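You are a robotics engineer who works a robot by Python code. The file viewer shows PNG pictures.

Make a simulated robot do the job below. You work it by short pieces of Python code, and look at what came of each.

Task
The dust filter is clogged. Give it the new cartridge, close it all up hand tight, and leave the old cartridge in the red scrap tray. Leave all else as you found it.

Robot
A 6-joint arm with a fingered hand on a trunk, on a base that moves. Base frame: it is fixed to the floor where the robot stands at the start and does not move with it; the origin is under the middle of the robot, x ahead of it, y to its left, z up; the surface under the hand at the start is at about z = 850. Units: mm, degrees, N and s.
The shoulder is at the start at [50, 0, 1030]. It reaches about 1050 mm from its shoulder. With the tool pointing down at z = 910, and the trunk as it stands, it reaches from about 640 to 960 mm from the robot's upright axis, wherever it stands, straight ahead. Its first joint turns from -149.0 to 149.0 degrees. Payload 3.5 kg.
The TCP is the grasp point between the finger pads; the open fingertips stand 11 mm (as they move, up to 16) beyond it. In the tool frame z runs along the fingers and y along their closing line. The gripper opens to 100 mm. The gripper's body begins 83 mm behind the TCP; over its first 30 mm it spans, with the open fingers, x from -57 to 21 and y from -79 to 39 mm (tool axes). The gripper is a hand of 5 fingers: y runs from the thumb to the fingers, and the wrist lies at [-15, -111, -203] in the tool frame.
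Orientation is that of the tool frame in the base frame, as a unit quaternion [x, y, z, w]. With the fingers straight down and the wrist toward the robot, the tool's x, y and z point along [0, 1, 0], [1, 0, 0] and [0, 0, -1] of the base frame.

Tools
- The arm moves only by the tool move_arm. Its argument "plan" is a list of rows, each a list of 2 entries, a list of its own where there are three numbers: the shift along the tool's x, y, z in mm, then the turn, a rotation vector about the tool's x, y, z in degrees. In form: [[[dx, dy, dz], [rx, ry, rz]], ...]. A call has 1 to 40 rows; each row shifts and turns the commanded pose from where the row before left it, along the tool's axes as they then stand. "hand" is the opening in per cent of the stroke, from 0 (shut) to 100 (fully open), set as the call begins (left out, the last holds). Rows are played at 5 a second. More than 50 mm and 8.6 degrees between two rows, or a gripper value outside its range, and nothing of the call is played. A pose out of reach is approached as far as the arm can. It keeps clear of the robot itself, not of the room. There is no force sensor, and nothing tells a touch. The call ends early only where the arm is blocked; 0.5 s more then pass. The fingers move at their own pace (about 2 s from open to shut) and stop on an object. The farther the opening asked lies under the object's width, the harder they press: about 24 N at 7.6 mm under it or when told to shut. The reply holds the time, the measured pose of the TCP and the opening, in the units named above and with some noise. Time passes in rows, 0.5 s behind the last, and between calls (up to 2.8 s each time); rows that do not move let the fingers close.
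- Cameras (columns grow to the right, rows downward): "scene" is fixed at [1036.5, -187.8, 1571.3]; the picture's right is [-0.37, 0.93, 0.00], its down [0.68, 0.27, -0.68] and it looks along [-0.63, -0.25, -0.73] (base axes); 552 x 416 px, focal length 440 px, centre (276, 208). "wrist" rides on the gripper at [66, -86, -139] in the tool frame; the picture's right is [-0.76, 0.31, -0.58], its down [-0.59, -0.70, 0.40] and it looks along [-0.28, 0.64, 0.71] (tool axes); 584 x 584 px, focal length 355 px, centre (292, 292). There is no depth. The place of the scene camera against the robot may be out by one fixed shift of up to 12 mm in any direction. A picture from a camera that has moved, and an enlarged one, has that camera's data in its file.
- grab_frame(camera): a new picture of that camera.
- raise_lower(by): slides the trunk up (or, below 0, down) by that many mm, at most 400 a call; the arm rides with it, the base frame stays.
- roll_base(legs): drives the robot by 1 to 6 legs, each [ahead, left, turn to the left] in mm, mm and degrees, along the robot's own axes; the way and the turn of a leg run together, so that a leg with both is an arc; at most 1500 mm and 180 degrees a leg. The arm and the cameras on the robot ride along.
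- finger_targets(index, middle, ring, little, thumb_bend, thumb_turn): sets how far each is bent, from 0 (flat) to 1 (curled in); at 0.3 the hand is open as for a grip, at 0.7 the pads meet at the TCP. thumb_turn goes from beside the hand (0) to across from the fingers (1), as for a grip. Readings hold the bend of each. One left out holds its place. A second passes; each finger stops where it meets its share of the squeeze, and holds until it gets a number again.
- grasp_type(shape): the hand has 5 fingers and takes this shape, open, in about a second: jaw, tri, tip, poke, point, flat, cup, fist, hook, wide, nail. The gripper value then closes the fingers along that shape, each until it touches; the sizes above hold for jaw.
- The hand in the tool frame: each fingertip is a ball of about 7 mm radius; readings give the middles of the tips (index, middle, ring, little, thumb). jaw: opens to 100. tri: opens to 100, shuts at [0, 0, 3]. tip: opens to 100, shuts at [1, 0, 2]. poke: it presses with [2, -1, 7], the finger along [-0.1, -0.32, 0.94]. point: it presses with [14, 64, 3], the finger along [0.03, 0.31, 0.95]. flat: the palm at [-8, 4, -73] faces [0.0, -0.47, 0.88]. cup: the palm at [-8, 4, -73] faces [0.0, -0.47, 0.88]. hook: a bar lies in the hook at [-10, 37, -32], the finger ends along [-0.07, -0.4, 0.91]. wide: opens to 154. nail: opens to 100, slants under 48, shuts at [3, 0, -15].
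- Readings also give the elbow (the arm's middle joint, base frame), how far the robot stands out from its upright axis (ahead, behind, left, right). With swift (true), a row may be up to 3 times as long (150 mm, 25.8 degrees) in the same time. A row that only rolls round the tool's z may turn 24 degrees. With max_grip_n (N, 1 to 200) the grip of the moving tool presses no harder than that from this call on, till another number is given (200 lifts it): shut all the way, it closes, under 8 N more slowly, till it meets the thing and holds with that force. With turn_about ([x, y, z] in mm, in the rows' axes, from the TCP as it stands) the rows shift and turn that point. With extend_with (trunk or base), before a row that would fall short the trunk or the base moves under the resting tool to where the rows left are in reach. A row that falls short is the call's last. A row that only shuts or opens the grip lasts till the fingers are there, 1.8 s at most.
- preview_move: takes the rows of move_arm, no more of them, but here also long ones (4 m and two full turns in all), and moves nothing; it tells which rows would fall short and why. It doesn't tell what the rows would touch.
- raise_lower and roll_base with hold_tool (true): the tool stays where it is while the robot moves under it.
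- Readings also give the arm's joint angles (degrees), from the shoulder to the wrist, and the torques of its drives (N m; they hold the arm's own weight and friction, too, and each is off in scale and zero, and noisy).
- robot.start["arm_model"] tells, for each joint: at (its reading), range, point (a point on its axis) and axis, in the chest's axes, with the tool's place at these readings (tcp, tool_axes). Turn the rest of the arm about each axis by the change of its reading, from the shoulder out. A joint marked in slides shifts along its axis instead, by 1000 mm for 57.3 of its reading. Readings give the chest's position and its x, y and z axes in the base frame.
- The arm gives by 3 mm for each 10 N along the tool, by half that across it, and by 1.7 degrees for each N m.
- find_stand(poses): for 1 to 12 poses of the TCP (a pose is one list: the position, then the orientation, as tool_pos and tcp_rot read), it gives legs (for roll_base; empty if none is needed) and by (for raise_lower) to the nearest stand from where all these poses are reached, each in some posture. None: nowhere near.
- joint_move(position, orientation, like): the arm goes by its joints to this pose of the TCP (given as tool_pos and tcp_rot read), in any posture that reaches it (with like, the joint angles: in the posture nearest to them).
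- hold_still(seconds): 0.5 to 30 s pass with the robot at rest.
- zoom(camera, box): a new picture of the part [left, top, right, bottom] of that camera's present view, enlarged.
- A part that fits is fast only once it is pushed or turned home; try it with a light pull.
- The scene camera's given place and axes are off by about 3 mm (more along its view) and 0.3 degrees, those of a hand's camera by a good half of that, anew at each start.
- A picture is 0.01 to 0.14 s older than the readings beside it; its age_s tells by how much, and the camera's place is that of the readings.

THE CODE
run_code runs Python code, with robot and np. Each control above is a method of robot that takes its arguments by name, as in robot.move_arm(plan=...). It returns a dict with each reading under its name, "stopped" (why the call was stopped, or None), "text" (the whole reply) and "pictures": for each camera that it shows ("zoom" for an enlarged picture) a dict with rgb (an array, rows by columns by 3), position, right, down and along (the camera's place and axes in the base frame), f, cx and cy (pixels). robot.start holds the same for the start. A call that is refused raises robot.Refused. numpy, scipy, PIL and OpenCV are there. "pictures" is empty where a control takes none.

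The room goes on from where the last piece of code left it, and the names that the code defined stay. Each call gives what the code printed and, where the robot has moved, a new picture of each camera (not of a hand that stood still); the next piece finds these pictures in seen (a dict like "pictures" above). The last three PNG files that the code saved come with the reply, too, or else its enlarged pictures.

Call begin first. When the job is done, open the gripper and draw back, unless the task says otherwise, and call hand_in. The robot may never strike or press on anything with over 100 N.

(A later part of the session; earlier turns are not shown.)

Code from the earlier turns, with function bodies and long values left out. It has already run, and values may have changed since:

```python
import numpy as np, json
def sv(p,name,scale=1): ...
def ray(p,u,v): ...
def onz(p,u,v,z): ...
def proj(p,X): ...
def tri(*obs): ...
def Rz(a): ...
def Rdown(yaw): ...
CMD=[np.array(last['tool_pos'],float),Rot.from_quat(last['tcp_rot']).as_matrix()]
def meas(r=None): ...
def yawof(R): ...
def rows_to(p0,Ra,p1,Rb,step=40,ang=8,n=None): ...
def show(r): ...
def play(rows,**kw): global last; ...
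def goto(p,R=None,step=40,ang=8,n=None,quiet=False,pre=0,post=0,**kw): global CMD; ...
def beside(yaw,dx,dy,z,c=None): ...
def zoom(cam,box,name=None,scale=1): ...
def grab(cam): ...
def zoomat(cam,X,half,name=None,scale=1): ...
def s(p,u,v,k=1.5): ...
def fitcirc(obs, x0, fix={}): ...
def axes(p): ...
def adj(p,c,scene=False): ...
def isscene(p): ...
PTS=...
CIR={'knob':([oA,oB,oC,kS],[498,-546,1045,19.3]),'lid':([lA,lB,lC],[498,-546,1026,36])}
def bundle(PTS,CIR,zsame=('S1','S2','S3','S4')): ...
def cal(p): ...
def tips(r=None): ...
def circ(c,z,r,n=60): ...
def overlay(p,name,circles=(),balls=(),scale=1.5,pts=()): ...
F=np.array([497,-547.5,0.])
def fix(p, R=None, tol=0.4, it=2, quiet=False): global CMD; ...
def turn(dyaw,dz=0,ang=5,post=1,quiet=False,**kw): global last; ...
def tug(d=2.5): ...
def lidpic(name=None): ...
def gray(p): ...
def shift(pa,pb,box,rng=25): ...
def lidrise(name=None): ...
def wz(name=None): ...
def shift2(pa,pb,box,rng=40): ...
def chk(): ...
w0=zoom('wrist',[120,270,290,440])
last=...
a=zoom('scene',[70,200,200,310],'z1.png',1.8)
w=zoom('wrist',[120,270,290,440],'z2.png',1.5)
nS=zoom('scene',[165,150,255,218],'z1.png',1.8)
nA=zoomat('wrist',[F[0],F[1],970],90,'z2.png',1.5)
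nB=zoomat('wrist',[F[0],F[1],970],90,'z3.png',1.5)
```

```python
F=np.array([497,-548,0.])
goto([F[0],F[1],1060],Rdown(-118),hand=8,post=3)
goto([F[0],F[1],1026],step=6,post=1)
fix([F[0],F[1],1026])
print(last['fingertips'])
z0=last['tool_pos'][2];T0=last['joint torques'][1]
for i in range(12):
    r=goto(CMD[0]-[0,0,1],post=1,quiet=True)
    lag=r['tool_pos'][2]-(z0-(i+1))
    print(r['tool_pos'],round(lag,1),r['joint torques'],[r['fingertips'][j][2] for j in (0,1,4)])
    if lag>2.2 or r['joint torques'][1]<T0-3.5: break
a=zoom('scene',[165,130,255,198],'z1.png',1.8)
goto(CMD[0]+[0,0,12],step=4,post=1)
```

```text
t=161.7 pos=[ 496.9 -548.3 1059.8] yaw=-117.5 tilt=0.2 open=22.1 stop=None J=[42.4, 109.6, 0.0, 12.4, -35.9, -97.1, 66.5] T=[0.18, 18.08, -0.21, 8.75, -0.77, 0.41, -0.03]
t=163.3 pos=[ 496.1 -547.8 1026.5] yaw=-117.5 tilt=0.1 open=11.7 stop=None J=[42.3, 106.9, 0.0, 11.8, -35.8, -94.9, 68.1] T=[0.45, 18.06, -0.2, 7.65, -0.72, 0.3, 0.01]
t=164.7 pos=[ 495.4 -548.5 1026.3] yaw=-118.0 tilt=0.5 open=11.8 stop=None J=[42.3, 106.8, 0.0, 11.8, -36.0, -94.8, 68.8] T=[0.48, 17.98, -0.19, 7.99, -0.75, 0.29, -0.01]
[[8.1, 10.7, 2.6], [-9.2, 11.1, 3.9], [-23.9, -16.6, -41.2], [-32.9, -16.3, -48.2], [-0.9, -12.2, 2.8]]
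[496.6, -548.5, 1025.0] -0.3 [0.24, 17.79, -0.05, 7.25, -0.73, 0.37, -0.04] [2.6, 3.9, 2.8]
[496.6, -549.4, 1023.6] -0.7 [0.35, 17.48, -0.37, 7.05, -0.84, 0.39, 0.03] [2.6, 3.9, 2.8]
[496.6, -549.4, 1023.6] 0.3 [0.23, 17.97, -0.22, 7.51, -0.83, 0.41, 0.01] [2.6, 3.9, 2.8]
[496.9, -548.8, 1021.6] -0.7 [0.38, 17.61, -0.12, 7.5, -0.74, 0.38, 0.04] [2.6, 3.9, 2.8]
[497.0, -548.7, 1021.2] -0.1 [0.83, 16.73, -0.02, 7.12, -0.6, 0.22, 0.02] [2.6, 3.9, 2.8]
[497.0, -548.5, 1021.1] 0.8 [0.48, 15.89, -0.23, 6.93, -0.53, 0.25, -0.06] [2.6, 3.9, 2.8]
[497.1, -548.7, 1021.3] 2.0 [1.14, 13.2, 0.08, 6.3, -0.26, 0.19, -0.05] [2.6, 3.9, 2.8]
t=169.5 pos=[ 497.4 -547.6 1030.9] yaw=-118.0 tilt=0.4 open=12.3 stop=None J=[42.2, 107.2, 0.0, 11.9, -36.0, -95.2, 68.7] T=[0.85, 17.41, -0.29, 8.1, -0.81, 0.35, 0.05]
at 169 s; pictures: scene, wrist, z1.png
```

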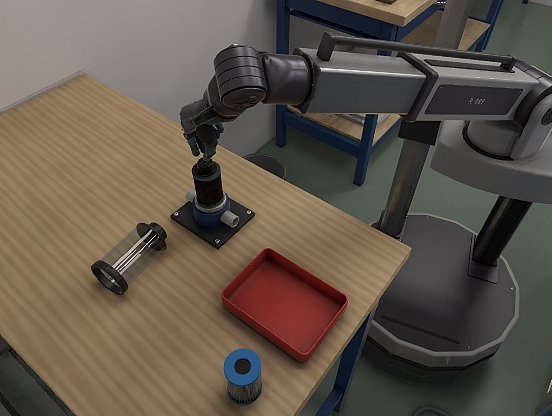

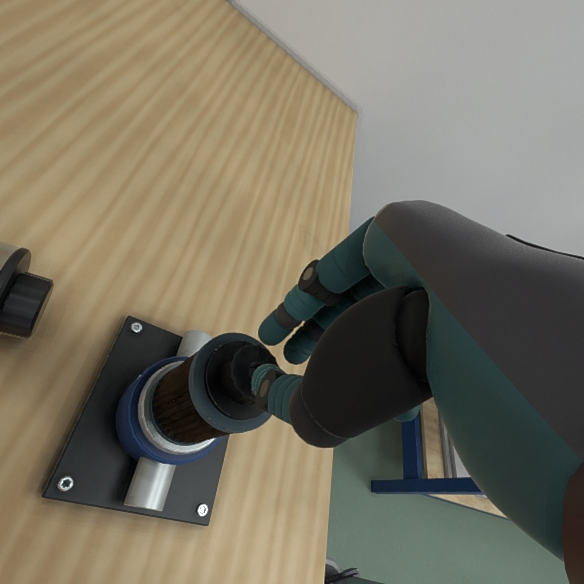

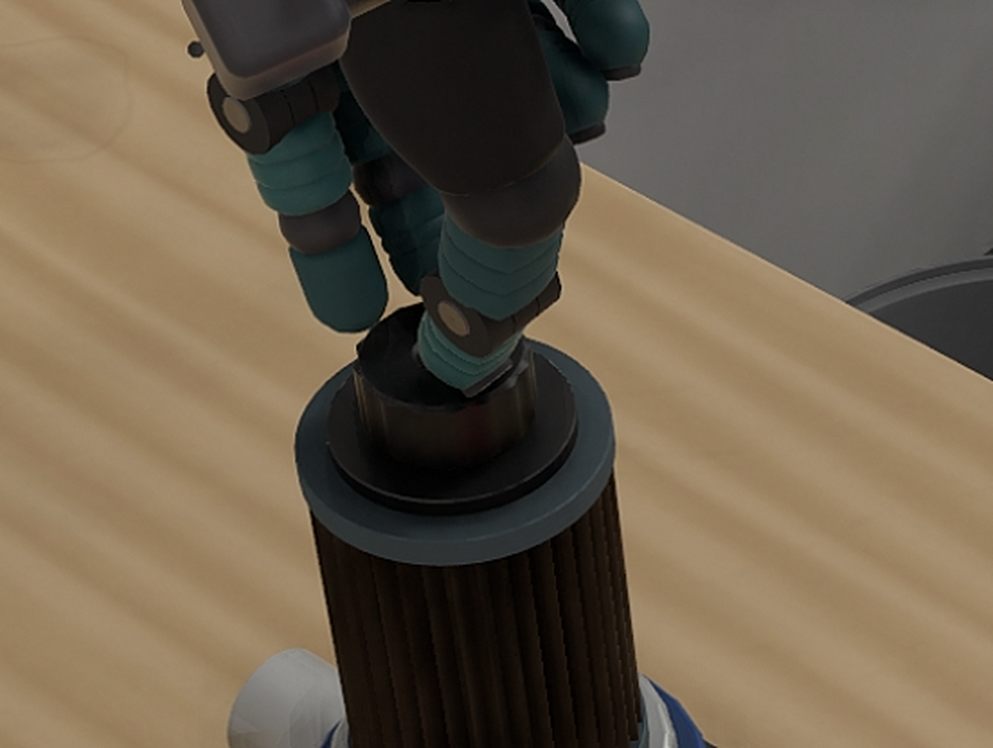

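```python
goto(CMD[0],hand=52,post=5)
goto([F[0],F[1],1007],step=6,post=1)
fix([F[0],F[1],1007])
r=goto(CMD[0],hand=0,max_grip_n=10,post=3);print(r['fingertips'])
n0=zoom('wrist',[190,290,330,430],'z1.png',1.3)
r=goto(CMD[0],hand=0,max_grip_n=20,post=2);print(r['fingertips'])
for i in range(3): turn(8,ang=3)
n1=zoom('wrist',[190,290,330,430],'z2.png',1.3)
a=zoom('scene',[165,130,255,198],'z3.png',1.8)
```

```text
t=171.6 pos=[ 497.5 -547.6 1030.8] yaw=-118.0 tilt=0.4 open=52.4 stop=None J=[42.2, 107.2, 0.0, 11.9, -36.0, -95.2, 68.7] T=[0.09, 17.87, -0.2, 7.26, -0.78, 0.33, -0.01]
t=172.8 pos=[ 497.4 -549.3 1006.2] yaw=-118.0 tilt=0.4 open=52.4 stop=None J=[42.2, 105.2, 0.0, 11.5, -35.9, -93.5, 69.8] T=[0.36, 18.45, -0.26, 6.94, -0.81, 0.34, 0.05]
t=174.2 pos=[ 495.1 -547.6 1007.4] yaw=-117.9 tilt=0.3 open=52.4 stop=None J=[42.4, 105.5, 0.0, 11.5, -35.6, -94.0, 69.3] T=[0.06, 17.48, -0.55, 7.19, -0.79, 0.33, 0.04]
t=176.7 pos=[ 495.  -547.7 1007.5] yaw=-117.9 tilt=0.3 open=21.1 stop=None J=[42.4, 105.5, 0.0, 11.5, -35.6, -94.0, 69.3] T=[0.53, 18.4, -0.14, 7.42, -0.85, 0.38, 0.0]
[[7.5, 15.6, 3.0], [-7.9, 13.4, 5.0], [-23.0, -18.8, -49.4], [-31.2, -18.2, -58.5], [-0.1, -22.0, 3.7]]
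t=177.7 pos=[ 494.8 -547.7 1008.9] yaw=-117.9 tilt=0.3 open=17.5 stop=None J=[42.5, 105.5, 0.0, 11.5, -35.6, -94.0, 69.3] T=[0.05, 18.34, 0.1, 8.23, -0.71, 0.58, 0.09]
[[9.1, 14.4, 4.5], [-7.3, 13.0, 3.9], [-22.8, -19.1, -54.7], [-31.4, -16.7, -62.2], [-0.1, -22.0, 3.7]]
t=178.7 pos=[ 494.6 -547.8 1009. ] yaw=-110.1 tilt=0.2 open=17.4 stop=None J=[43.0, 105.7, 0.0, 10.7, -33.9, -89.4, 62.6] T=[0.49, 17.33, -0.21, 9.02, -0.85, 0.69, 0.02]
   tips [[9.3, 14.5, 3.9], [-7.3, 13.0, 3.9], [0.7, -20.6, 2.8]]
t=179.6 pos=[ 495.1 -548.1 1009.1] yaw=-102.4 tilt=0.2 open=16.8 stop=None J=[43.8, 106.1, 0.0, 10.1, -31.0, -85.3, 55.4] T=[-1.51, 18.26, -0.57, 9.03, 0.02, 0.98, 0.07]
   tips [[9.3, 14.5, 3.9], [-7.3, 13.0, 3.9], [0.7, -20.6, 2.8]]
t=180.5 pos=[ 494.5 -549.3 1008.3] yaw=-94.2 tilt=0.3 open=16.7 stop=None J=[44.9, 106.3, 0.0, 9.5, -27.4, -81.3, 47.5] T=[0.61, 17.68, -0.41, 7.02, -0.39, 0.66, 0.01]
   tips [[9.3, 14.5, 3.9], [-7.3, 13.0, 3.9], [1.1, -20.7, 2.3]]
at 181 s; pictures: scene, wrist, z1.png, z2.png, z3.png
```

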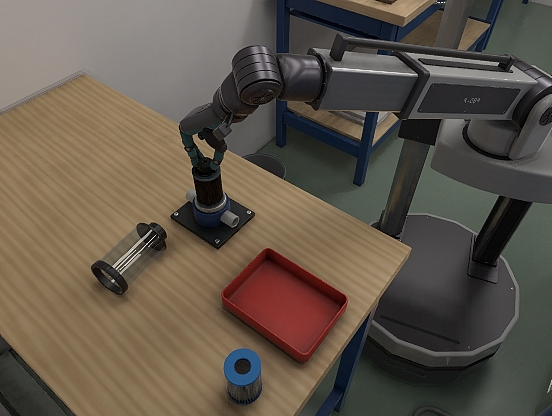

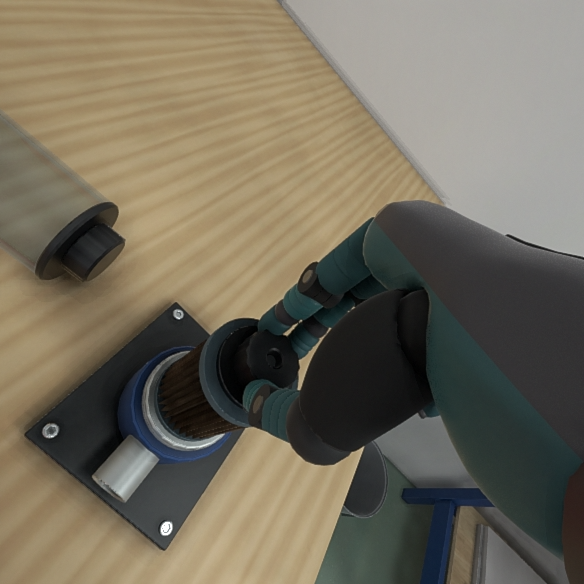

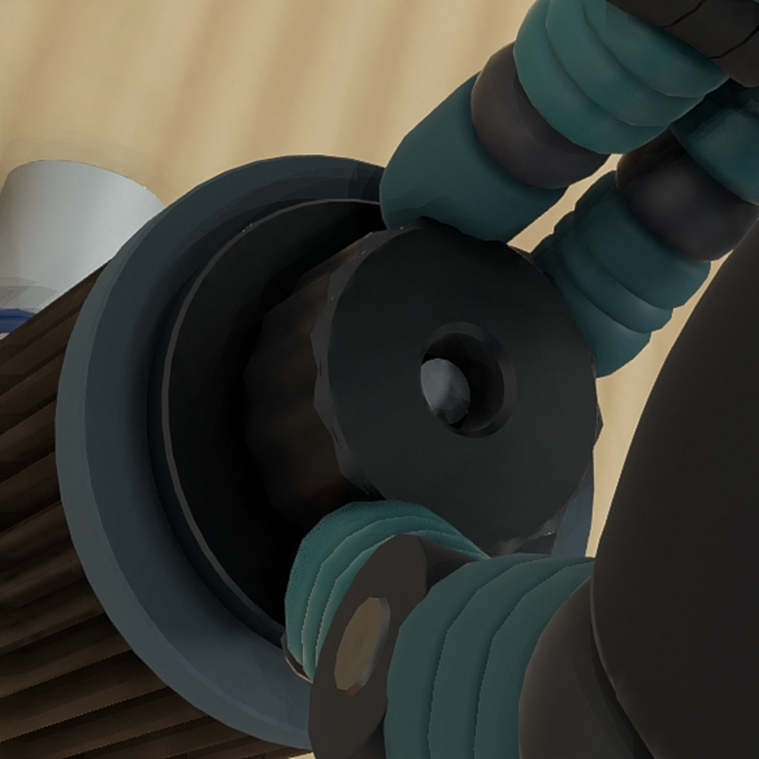

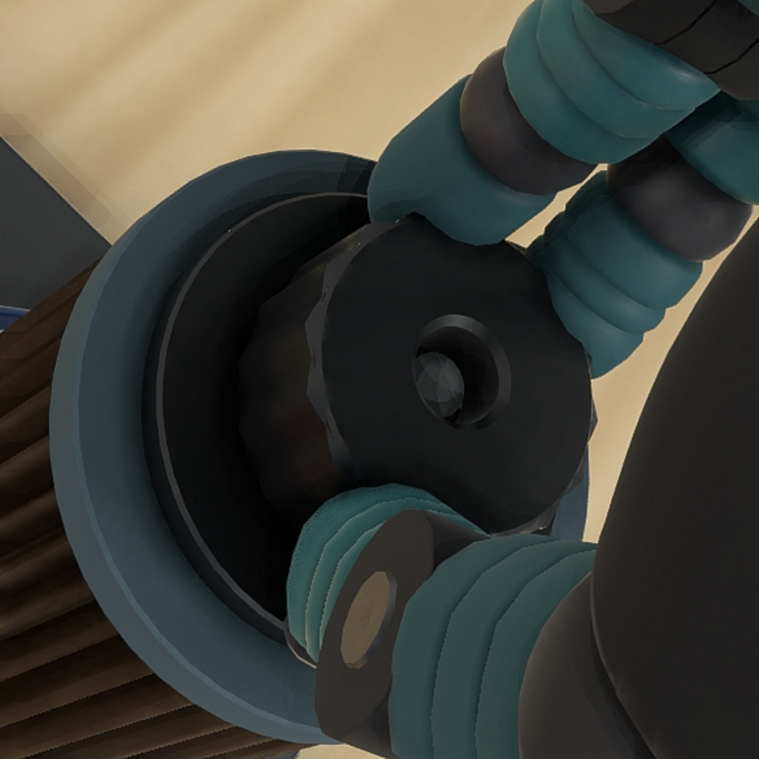

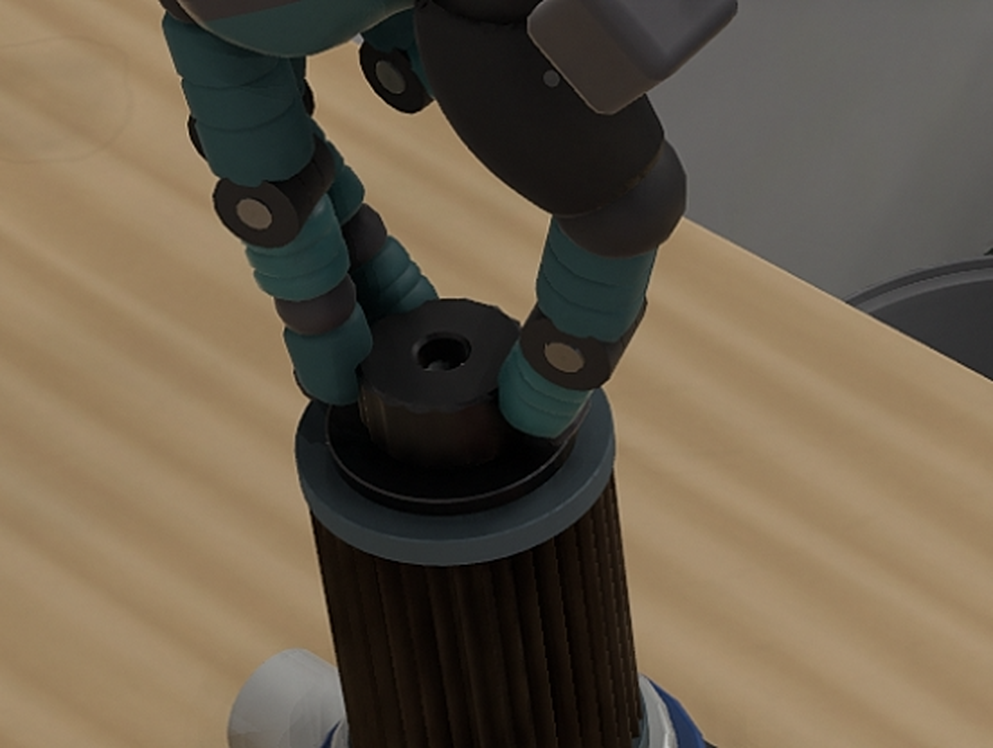

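```python
def nutpic(name=None): return zoom('scene',[165,150,255,218],name,1.8)
npp=(proj(nS,[F[0],F[1],1009])-proj(nS,[F[0],F[1],1008]))[1]
def nutrise(name=None):
    p=nutpic(name);s_=shift(nS,p,(222,57,272,90),50);return round(float(s_[1]/npp),2),s_[2]
def fix2(p,R=None):
    # one trim only if clearly off (readings carry ~0.7 mm noise)
    fix(p,R,tol=1.5,it=1,quiet=True)
turn(89,dz=0,ang=5);ntot=113
goto(CMD[0],hand=52,post=3,quiet=True)
turn(-115,ang=8)
print('rise',nutrise('z1.png'))
fix2([F[0],F[1],1007.3],Rdown(-120))
r=goto(CMD[0],hand=0,max_grip_n=10,post=3);print(r['fingertips'])
turn(115,dz=0.5,ang=5);ntot+=115
n1=zoom('wrist',[190,290,330,430],'z2.png',1.3)
tug(2.5)
goto(CMD[0]-[0,0,2.5],n=2,post=1,quiet=True)
goto(CMD[0],hand=52,post=3,quiet=True)
turn(-115,ang=8)
print('rise',nutrise('z3.png'))
```

```text
t=184.5 pos=[ 497.1 -548.8 1008.3] yaw=-5.1 tilt=0.5 open=16.8 stop=None J=[58.7, 105.7, 0.0, 10.9, 29.2, -82.3, -51.6] T=[2.9, 17.02, -0.61, 1.09, -0.16, -0.99, -0.02]
   tips [[9.8, 16.5, 4.2], [-8.6, 14.1, 4.6], [0.4, -19.6, 2.9]]
t=190.2 pos=[ 495.5 -548.9 1008.2] yaw=-120.4 tilt=0.1 open=52.3 stop=None J=[42.2, 105.3, 0.0, 11.8, -36.3, -95.2, 71.5] T=[0.34, 18.48, -0.33, 7.06, -0.69, 0.34, -0.05]
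   tips [[8.9, 32.8, 3.7], [-9.0, 33.2, 3.4], [0.1, -33.0, 3.1]]
rise (0.0, 0.839)
t=193.4 pos=[ 498.1 -546.6 1006.2] yaw=-119.8 tilt=0.1 open=21.3 stop=None J=[42.1, 105.2, 0.0, 11.7, -36.2, -94.8, 71.2] T=[0.38, 18.33, -0.65, 7.6, -0.95, 0.34, -0.01]
[[8.6, 16.1, 4.1], [-8.7, 16.0, 3.8], [-23.4, -18.6, -49.2], [-31.4, -18.1, -57.9], [-0.4, -20.4, 3.1]]
t=198.4 pos=[ 496.6 -547.5 1006.5] yaw=-4.9 tilt=0.1 open=22.5 stop=None J=[58.7, 105.5, 0.0, 10.9, 29.3, -82.6, -51.7] T=[3.09, 17.87, 0.0, 7.38, -0.01, 0.45, -0.11]
   tips [[8.1, 16.9, 3.9], [-8.3, 17.4, 3.9], [0.4, -18.7, 2.1]]
tug dz 0.8 dT [-0.76  3.99 -0.46  2.12  0.38  0.47  0.05] tips dz [0.  0.1 0.5]
t=205.6 pos=[ 496.1 -547.2 1008.1] yaw=-119.9 tilt=0.1 open=52.9 stop=None J=[42.1, 105.3, 0.0, 11.7, -36.2, -95.0, 71.2] T=[0.26, 18.44, -0.32, 7.15, -0.81, 0.23, -0.08]
   tips [[8.9, 33.9, 3.6], [-8.5, 32.7, 4.1], [-0.1, -33.8, 2.7]]
rise (0.33, 0.793)
at 206 s; pictures: scene, wrist, z1.png, z2.png, z3.png
```

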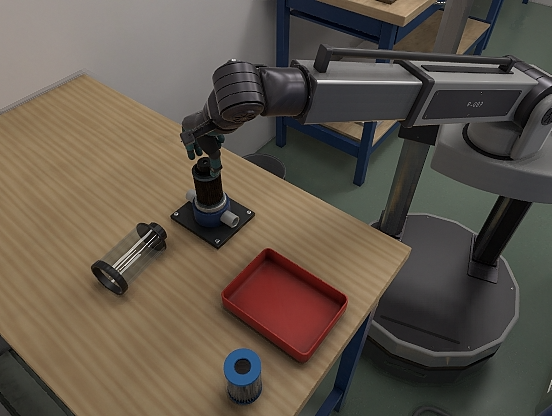

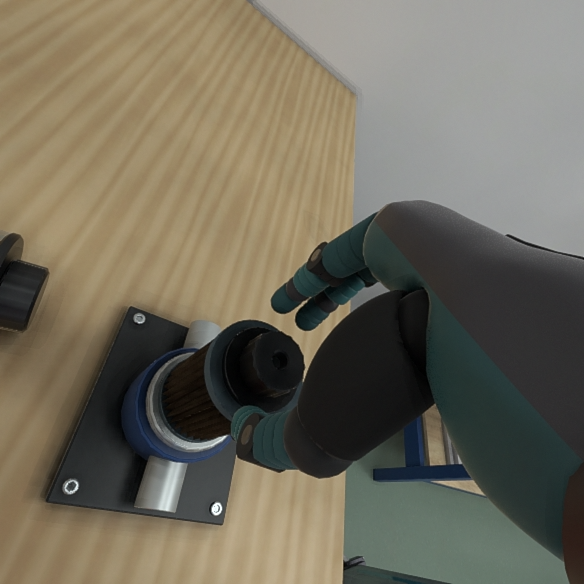

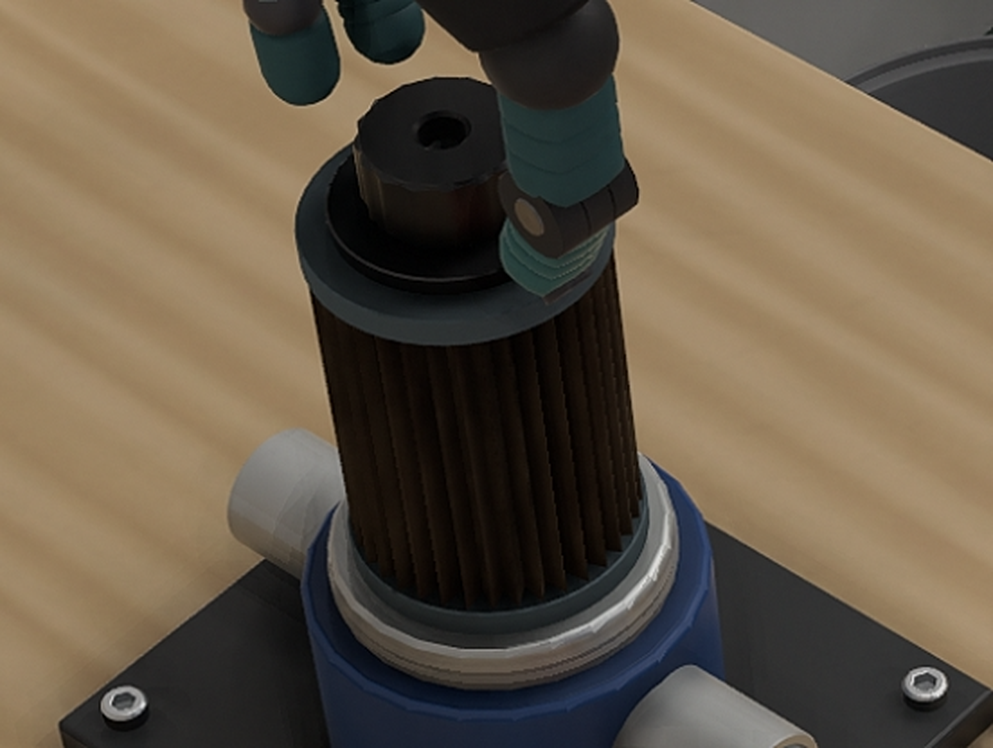

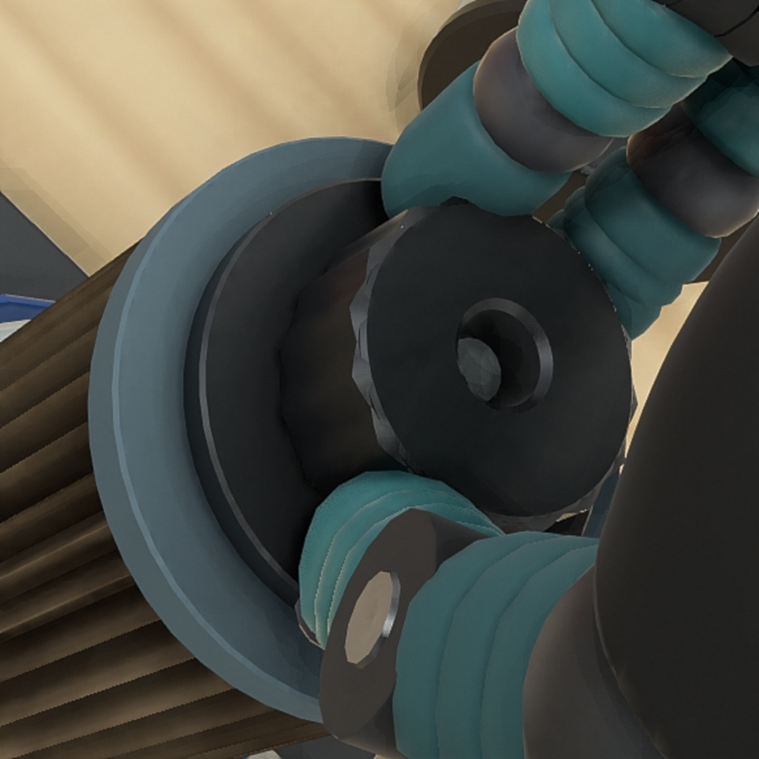

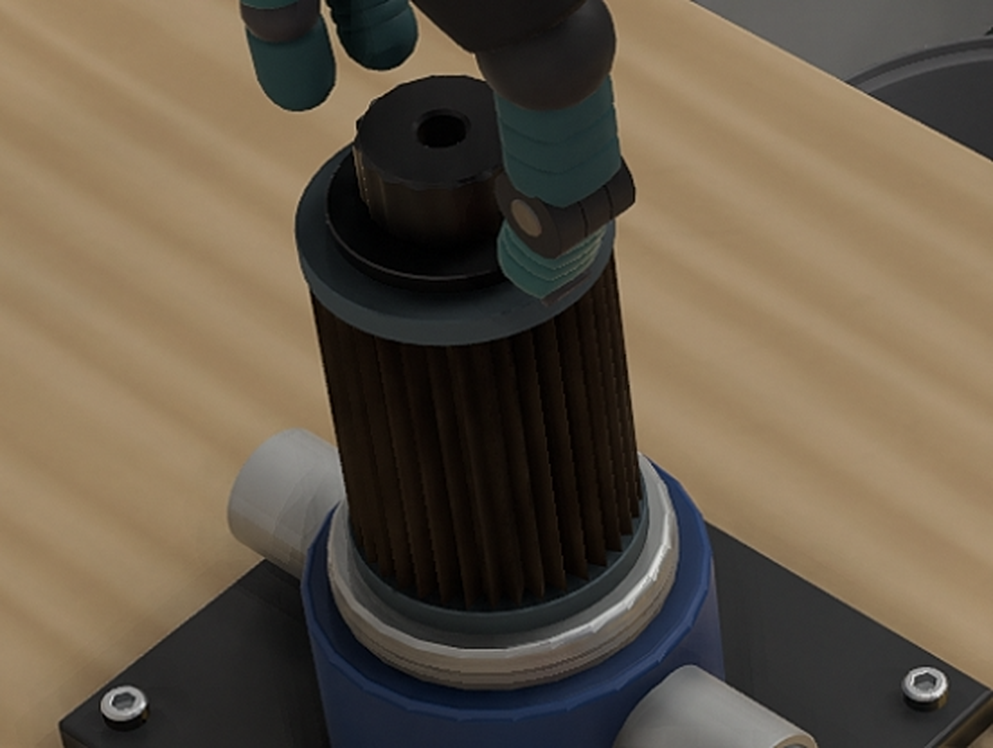

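```python
def edgev(p,cols,r0,r1):
    g=gray(p)[r0:r1,cols[0]:cols[1]].mean(1)
    hi=g[:3].mean();lo=g[-3:].mean();mid=(hi+lo)/2
    k=np.where((g[:-1]-mid)*(g[1:]-mid)<=0)[0][0]
    return r0+k+(g[k]-mid)/(g[k]-g[k+1])
e0=edgev(nS,(238,252),15,56);print(e0,npp)
def nutrise(name=None):
    p=nutpic(name);return round(float((edgev(p,(238,252),12,56)-e0)/npp),2)
print(nutrise())
def nstroke(zg,dz=0.5,g=10):
    fix2([F[0],F[1],zg],Rdown(-120))
    r=goto(CMD[0],hand=0,max_grip_n=g,post=3,quiet=True)
    turn(115,dz=dz,ang=6)
free=False
for k in range(4):
    nr=nutrise()
    nstroke(1006.8+nr);ntot+=115
    z0=last['tool_pos'][2];r=tug(2.5)
    if r['tool_pos'][2]-z0>1.5 and r['joint torques'][1]<20: free=True;print('FREE?');break
    goto(CMD[0]-[0,0,2.5],n=2,post=1,quiet=True)
    goto(CMD[0],hand=52,post=3,quiet=True)
    turn(-115,ang=8,quiet=True)
    print(ntot,'rise',nutrise())
nutpic('z1.png');n1=zoom('wrist',[190,290,330,430],'z2.png',1.3)
```

```text
43.49592423439026 -2.397684490292761
0.66
t=212.7 pos=[ 497.9 -546.  1008.1] yaw=-4.8 tilt=0.1 open=21.5 stop=None J=[58.6, 105.6, 0.0, 11.0, 29.3, -82.6, -51.6] T=[3.91, 16.26, -0.3, 5.53, -0.4, 0.03, -0.19]
   tips [[8.9, 16.1, 4.1], [-7.7, 15.9, 4.0], [0.3, -21.2, 4.0]]
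tug dz 2.3 dT [-0.55  3.62  0.09 -0.2   0.33  0.05  0.14] tips dz [ 0.   0.  -1.2]
FREE?
at 214 s; pictures: scene, wrist, z1.png, z2.png
```

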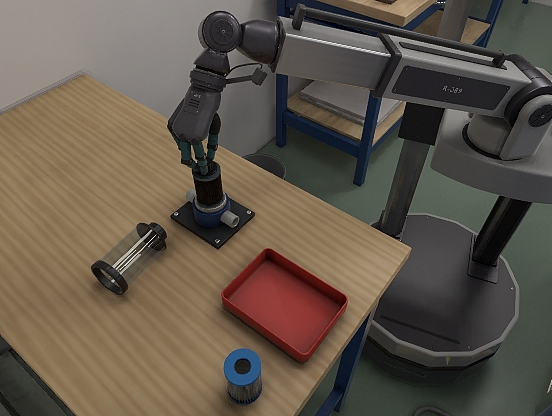

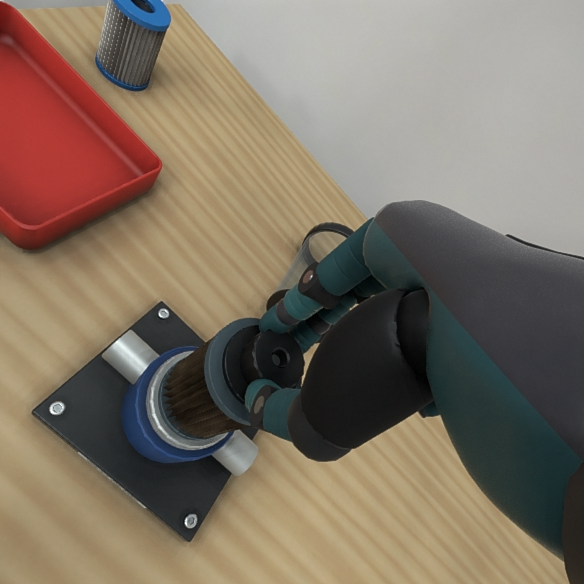

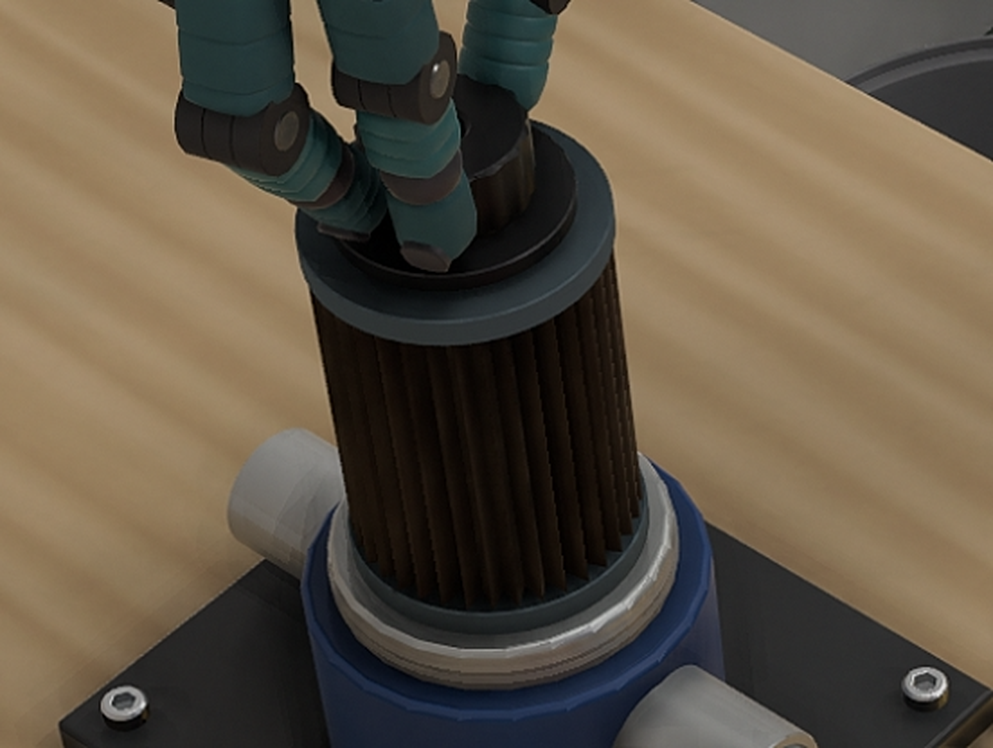

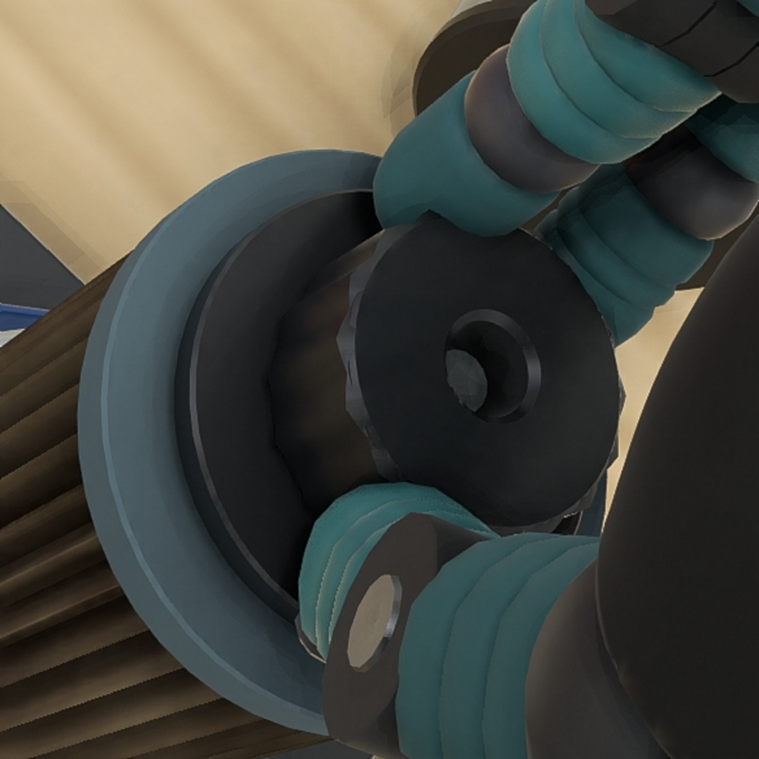

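```python
def flpic(): return nutpic()
def ntug():
    p0=nutpic();r=tug(2.5);p1=nutpic('z1.png')
    s_=shift(p0,p1,(272,128,312,152),14);print('  flange shift px',s_)
    return s_[1]<-2.5
goto(CMD[0]-[0,0,2.5],n=2,post=1,quiet=True)
goto(CMD[0],hand=52,post=3,quiet=True)
turn(-115,ang=8,quiet=True)
print(ntot,'rise',nutrise())
free=False
for k in range(4):
    nr=nutrise()
    nstroke(1006.8+nr);ntot+=115
    if ntug(): free=True;print('FREE?');break
    goto(CMD[0]-[0,0,2.5],n=2,post=1,quiet=True)
    goto(CMD[0],hand=52,post=3,quiet=True)
    turn(-115,ang=8,quiet=True)
    print(ntot,'rise',nutrise())
nutpic('z1.png');n1=zoom('wrist',[190,290,330,430],'z2.png',1.3)
```

```text
343 rise 0.94
t=227.8 pos=[ 498.  -547.5 1007.5] yaw=-4.8 tilt=0.2 open=19.2 stop=None J=[58.6, 105.6, 0.0, 11.0, 29.2, -82.7, -51.7] T=[3.25, 16.67, -0.24, 9.26, -0.43, 0.92, -0.18]
   tips [[9.2, 15.5, 4.3], [-9.0, 15.4, 3.8], [2.4, -21.2, 3.0]]
tug dz 0.3 dT [ 1.26  2.89 -0.32  1.48  0.13  0.12  0.  ] tips dz [0.  0.  0.5]
  flange shift px (np.int64(0), 0.05, 0.981)
458 rise 10.3
t=242.8 pos=[ 498.5 -548.2 1021.1] yaw=-4.9 tilt=0.6 open=17.2 stop=None J=[58.7, 106.5, 0.0, 11.2, 29.6, -83.2, -51.3] T=[1.85, 12.62, -0.14, 6.49, -0.39, 0.37, -0.24]
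   tips [[7.9, 8.8, 2.3], [-8.8, 11.7, 3.3], [3.7, -15.0, 1.7]]
tug dz 0.3 dT [ 0.78  4.76 -0.11  2.28  0.25  0.45  0.05] tips dz [ 0.   1.4 -0.7]
  flange shift px (np.int64(0), 0.05, 0.986)
573 rise 1.87
t=257.5 pos=[ 498.4 -548.  1009.1] yaw=-4.8 tilt=0.4 open=19.9 stop=None J=[58.7, 105.7, 0.0, 11.0, 29.6, -82.7, -51.7] T=[5.18, 17.75, -0.23, 9.34, -0.83, 1.0, -0.21]
   tips [[8.4, 16.5, 3.9], [-10.1, 13.3, 4.5], [0.0, -21.5, 3.1]]
tug dz 1.3 dT [-0.98  3.03 -0.31  1.36  0.66  0.2   0.04] tips dz [0. 0. 0.]
  flange shift px (np.int64(0), 0.0, 0.996)
688 rise 12.98
t=272.8 pos=[ 496.6 -549.5 1020.7] yaw=-5.1 tilt=0.4 open=13.6 stop=None J=[58.8, 106.7, 0.0, 11.2, 29.2, -83.3, -51.0] T=[-2.41, 14.65, -0.3, 0.8, 1.36, -1.01, 0.21]
   tips [[7.3, 6.2, 1.6], [-11.0, 11.9, 4.3], [1.3, -12.8, 1.2]]
tug dz 0.2 dT [0.12 3.63 0.5  1.78 0.25 0.45 0.02] tips dz [0. 0. 0.]
  flange shift px (np.int64(0), -0.02, 0.996)
803 rise 2.62
at 279 s; pictures: scene, wrist, z1.png, z2.png
```

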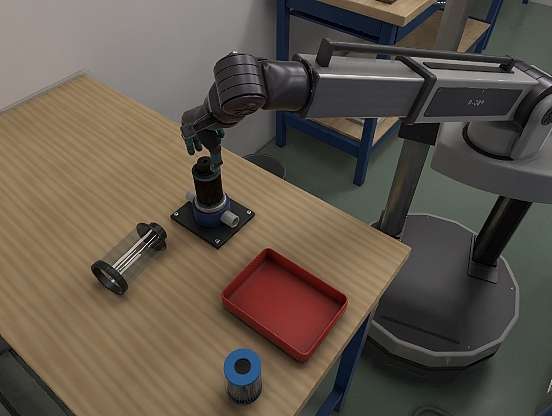

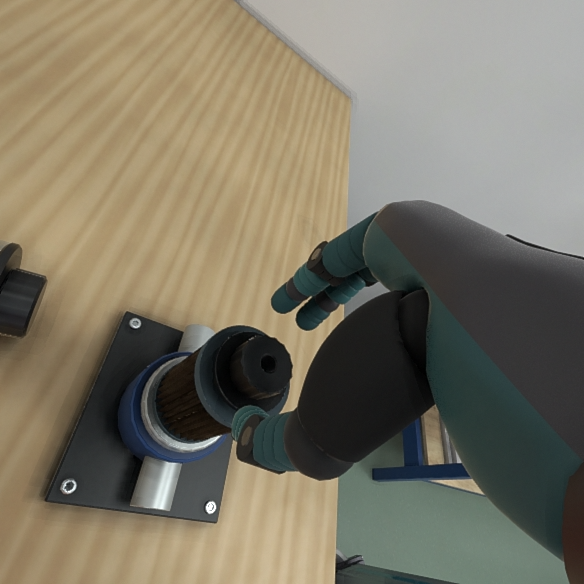

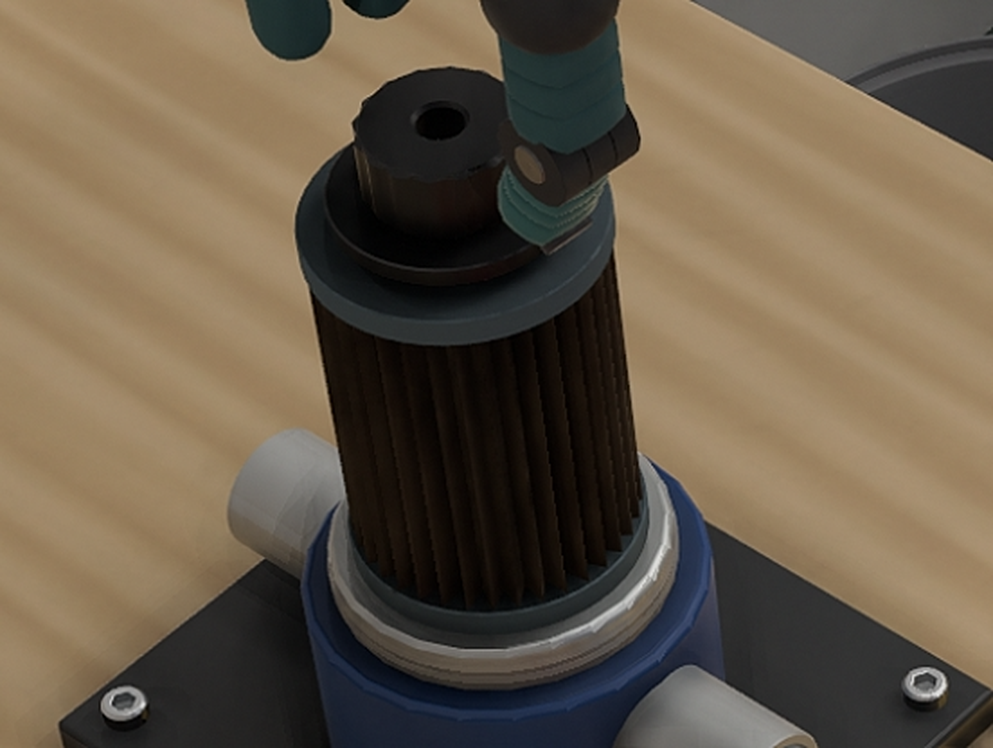

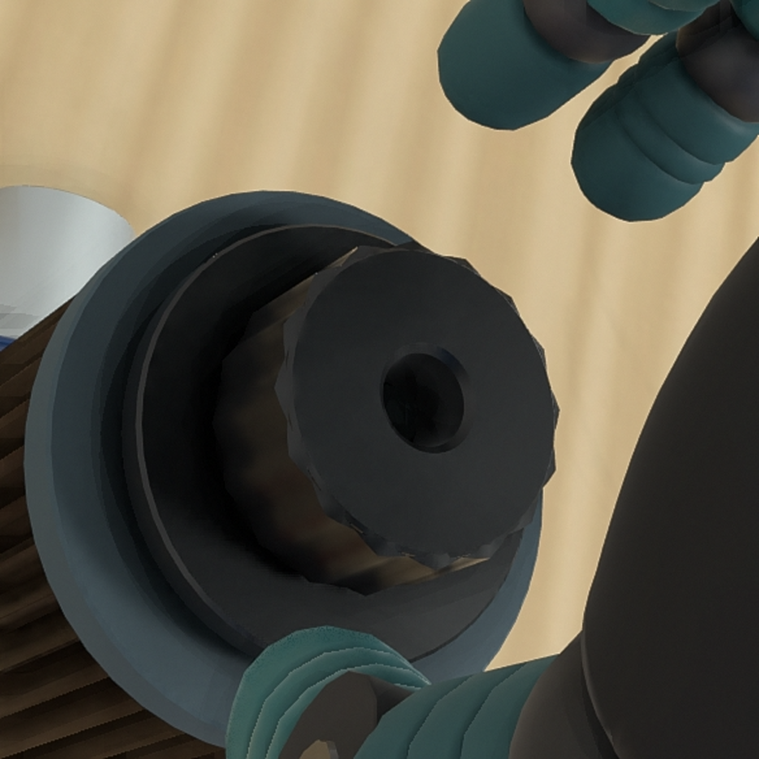

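```python
def nutrise(name=None):
    p=nutpic(name);g=gray(p)[:,240:256].mean(1)
    k=62
    while k>5 and g[k]<70: k-=1
    e=k+(g[k]-70)/(g[k]-g[k+1])
    return round(float((e-e0)/npp),2)
print(nutrise())
nr=2.65
free=False
for k in range(4):
    goto([F[0],F[1],1006.8+nr],Rdown(-120),step=5,post=1,quiet=True)
    nstroke(1006.8+nr);ntot+=115;nr+=0.4
    if ntug(): free=True;print('FREE?');break
    goto(CMD[0]-[0,0,2.5],n=2,post=1,quiet=True)
    goto(CMD[0],hand=52,post=3,quiet=True)
    turn(-115,ang=8,quiet=True)
    print(ntot,'rise',nutrise(),nr)
nutpic('z1.png');n1=zoom('wrist',[190,290,330,430],'z2.png',1.3)
```

```text
2.58
t=288.1 pos=[ 498.4 -546.7 1011.8] yaw=-5.1 tilt=0.3 open=19.1 stop=None J=[58.6, 105.8, 0.0, 11.0, 29.3, -82.8, -51.1] T=[4.33, 18.15, 0.12, 8.37, -0.38, 0.67, -0.26]
   tips [[8.9, 15.6, 4.1], [-8.8, 15.4, 4.3], [-0.6, -20.4, 2.5]]
tug dz 0.4 dT [ 0.15  2.76 -0.54  1.75  0.24  0.44  0.08] tips dz [0. 0. 0.]
  flange shift px (np.int64(0), 0.0, 0.995)
918 rise 3.0 3.05
t=303.1 pos=[ 497.4 -548.4 1010.5] yaw=-5.2 tilt=0.4 open=22.0 stop=None J=[58.8, 105.8, 0.0, 11.0, 29.6, -82.6, -51.4] T=[3.08, 18.24, -0.09, 10.64, 0.1, 1.17, -0.21]
   tips [[9.7, 16.2, 4.8], [-8.9, 15.4, 3.6], [2.1, -20.2, 3.0]]
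tug dz 0.3 dT [ 0.16  1.69 -0.22  0.41  0.08  0.2   0.06] tips dz [0. 0. 0.]
  flange shift px (np.int64(0), 0.0, 0.995)
1033 rise 3.39 3.4499999999999997
t=318.7 pos=[ 498.1 -546.  1011.4] yaw=-5.1 tilt=0.3 open=21.3 stop=None J=[58.7, 105.9, 0.0, 10.9, 29.4, -82.6, -51.3] T=[3.07, 17.98, -0.58, 5.7, -0.12, 0.08, -0.02]
   tips [[9.8, 16.5, 4.1], [-8.2, 16.4, 3.3], [-1.5, -20.0, 1.9]]
tug dz -0.4 dT [-0.19  2.06  0.31 -0.65  0.35  0.01 -0.01] tips dz [ 0.   0.8 -0.5]
  flange shift px (np.int64(0), 0.01, 0.994)
1148 rise 3.81 3.8499999999999996
t=333.9 pos=[ 498.5 -547.2 1010.9] yaw=-4.6 tilt=0.2 open=21.3 stop=None J=[58.6, 105.8, 0.0, 11.0, 29.4, -82.8, -51.5] T=[3.64, 17.47, -0.83, 11.5, -0.27, 1.61, -0.22]
   tips [[8.1, 15.4, 3.9], [-7.7, 16.7, 3.7], [0.3, -19.8, 2.1]]
tug dz 2.3 dT [-0.16  4.09  0.37  2.79  0.44  0.49 -0.02] tips dz [0.  0.  0.4]
  flange shift px (np.int64(0), 0.0, 0.995)
1263 rise 4.21 4.25
at 341 s; pictures: scene, wrist, z1.png, z2.png
```

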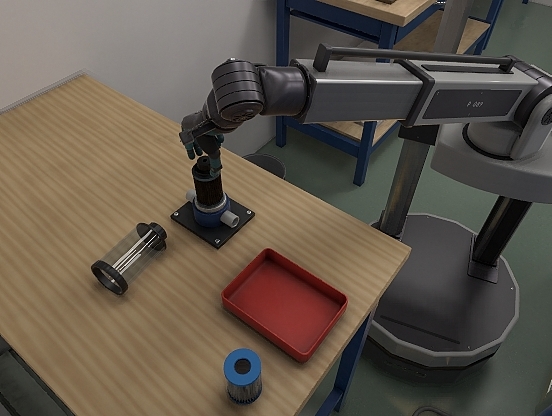

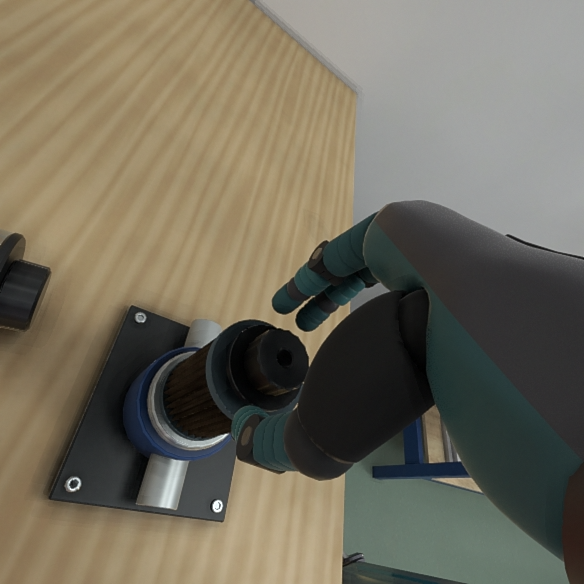

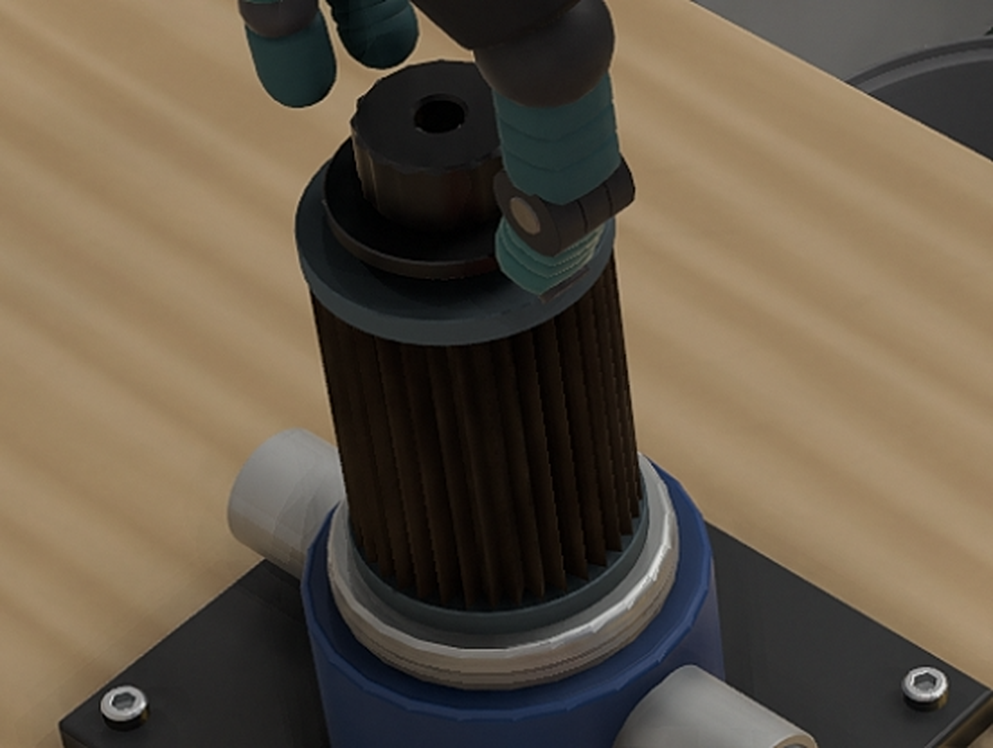

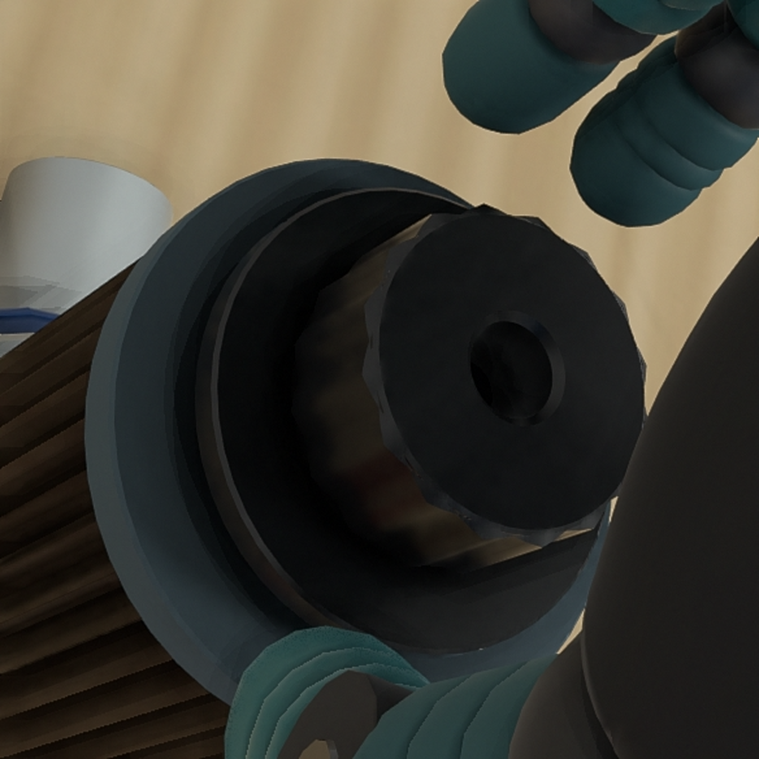

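```python
def ntug():
    p0=nutpic();r=tug(2.5);p1=nutpic('z1.png')
    o=int(round(nr*2.4))
    s_=shift(p0,p1,(272,132-o,314,160-o),14);print('  flange shift px',s_)
    return s_[1]<-2.0 or s_[2]<0.9
nr=4.21
for k in range(5):
    nstroke(1006.8+nr);ntot+=115;nr+=0.4
    if ntug(): free=True;print('FREE?');break
    goto(CMD[0]-[0,0,2.5],n=2,post=1,quiet=True)
    goto(CMD[0],hand=52,post=3,quiet=True)
    turn(-115,ang=8,quiet=True)
    m=nutrise();print(ntot,'rise',m,nr)
    if abs(m-nr)>0.3: print('rise off');break
nutpic('z1.png');n1=zoom('wrist',[190,290,330,430],'z2.png',1.3)
```

```text
t=349.1 pos=[ 497.8 -547.5 1013. ] yaw=-4.8 tilt=0.2 open=20.7 stop=None J=[58.7, 106.0, 0.0, 11.1, 29.3, -82.8, -51.6] T=[3.83, 17.39, -0.27, 8.21, -0.52, 0.76, -0.18]
   tips [[8.4, 16.7, 4.1], [-9.0, 15.4, 4.5], [-0.5, -19.8, 1.4]]
tug dz 0.8 dT [-0.05  2.68 -0.02  1.21  0.42  0.11  0.  ] tips dz [0.  0.  0.9]
  flange shift px (np.int64(0), -0.0, 0.994)
1378 rise 4.6 4.61
t=364.2 pos=[ 496.1 -546.  1010.7] yaw=-4.9 tilt=0.2 open=24.6 stop=None J=[58.6, 105.9, 0.0, 10.9, 29.2, -82.9, -51.5] T=[0.64, 17.03, -0.33, 5.1, 0.61, -0.38, 0.05]
   tips [[10.6, 17.0, 3.9], [-9.3, 21.6, 4.0], [-0.2, -19.0, 2.1]]
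tug dz -1.1 dT [-0.23  3.25 -0.04  2.18  0.31  0.68  0.01] tips dz [-0.6  0.1  0. ]
  flange shift px (np.int64(0), 0.01, 0.992)
1493 rise 5.02 5.010000000000001
t=379.4 pos=[ 498.5 -548.2 1014.3] yaw=-4.4 tilt=0.5 open=21.3 stop=None J=[58.7, 106.0, 0.0, 11.0, 29.7, -82.8, -52.0] T=[3.1, 17.24, -0.49, 9.52, -0.05, 0.99, -0.15]
   tips [[9.9, 15.6, 4.2], [-9.1, 15.9, 3.4], [-0.5, -20.5, 3.0]]
tug dz 1.2 dT [-0.41  1.61  0.33  0.06  0.18  0.1   0.03] tips dz [0. 0. 0.]
  flange shift px (np.int64(-1), -6.02, 0.946)
FREE?
at 380 s; pictures: scene, wrist, z1.png, z2.png
```

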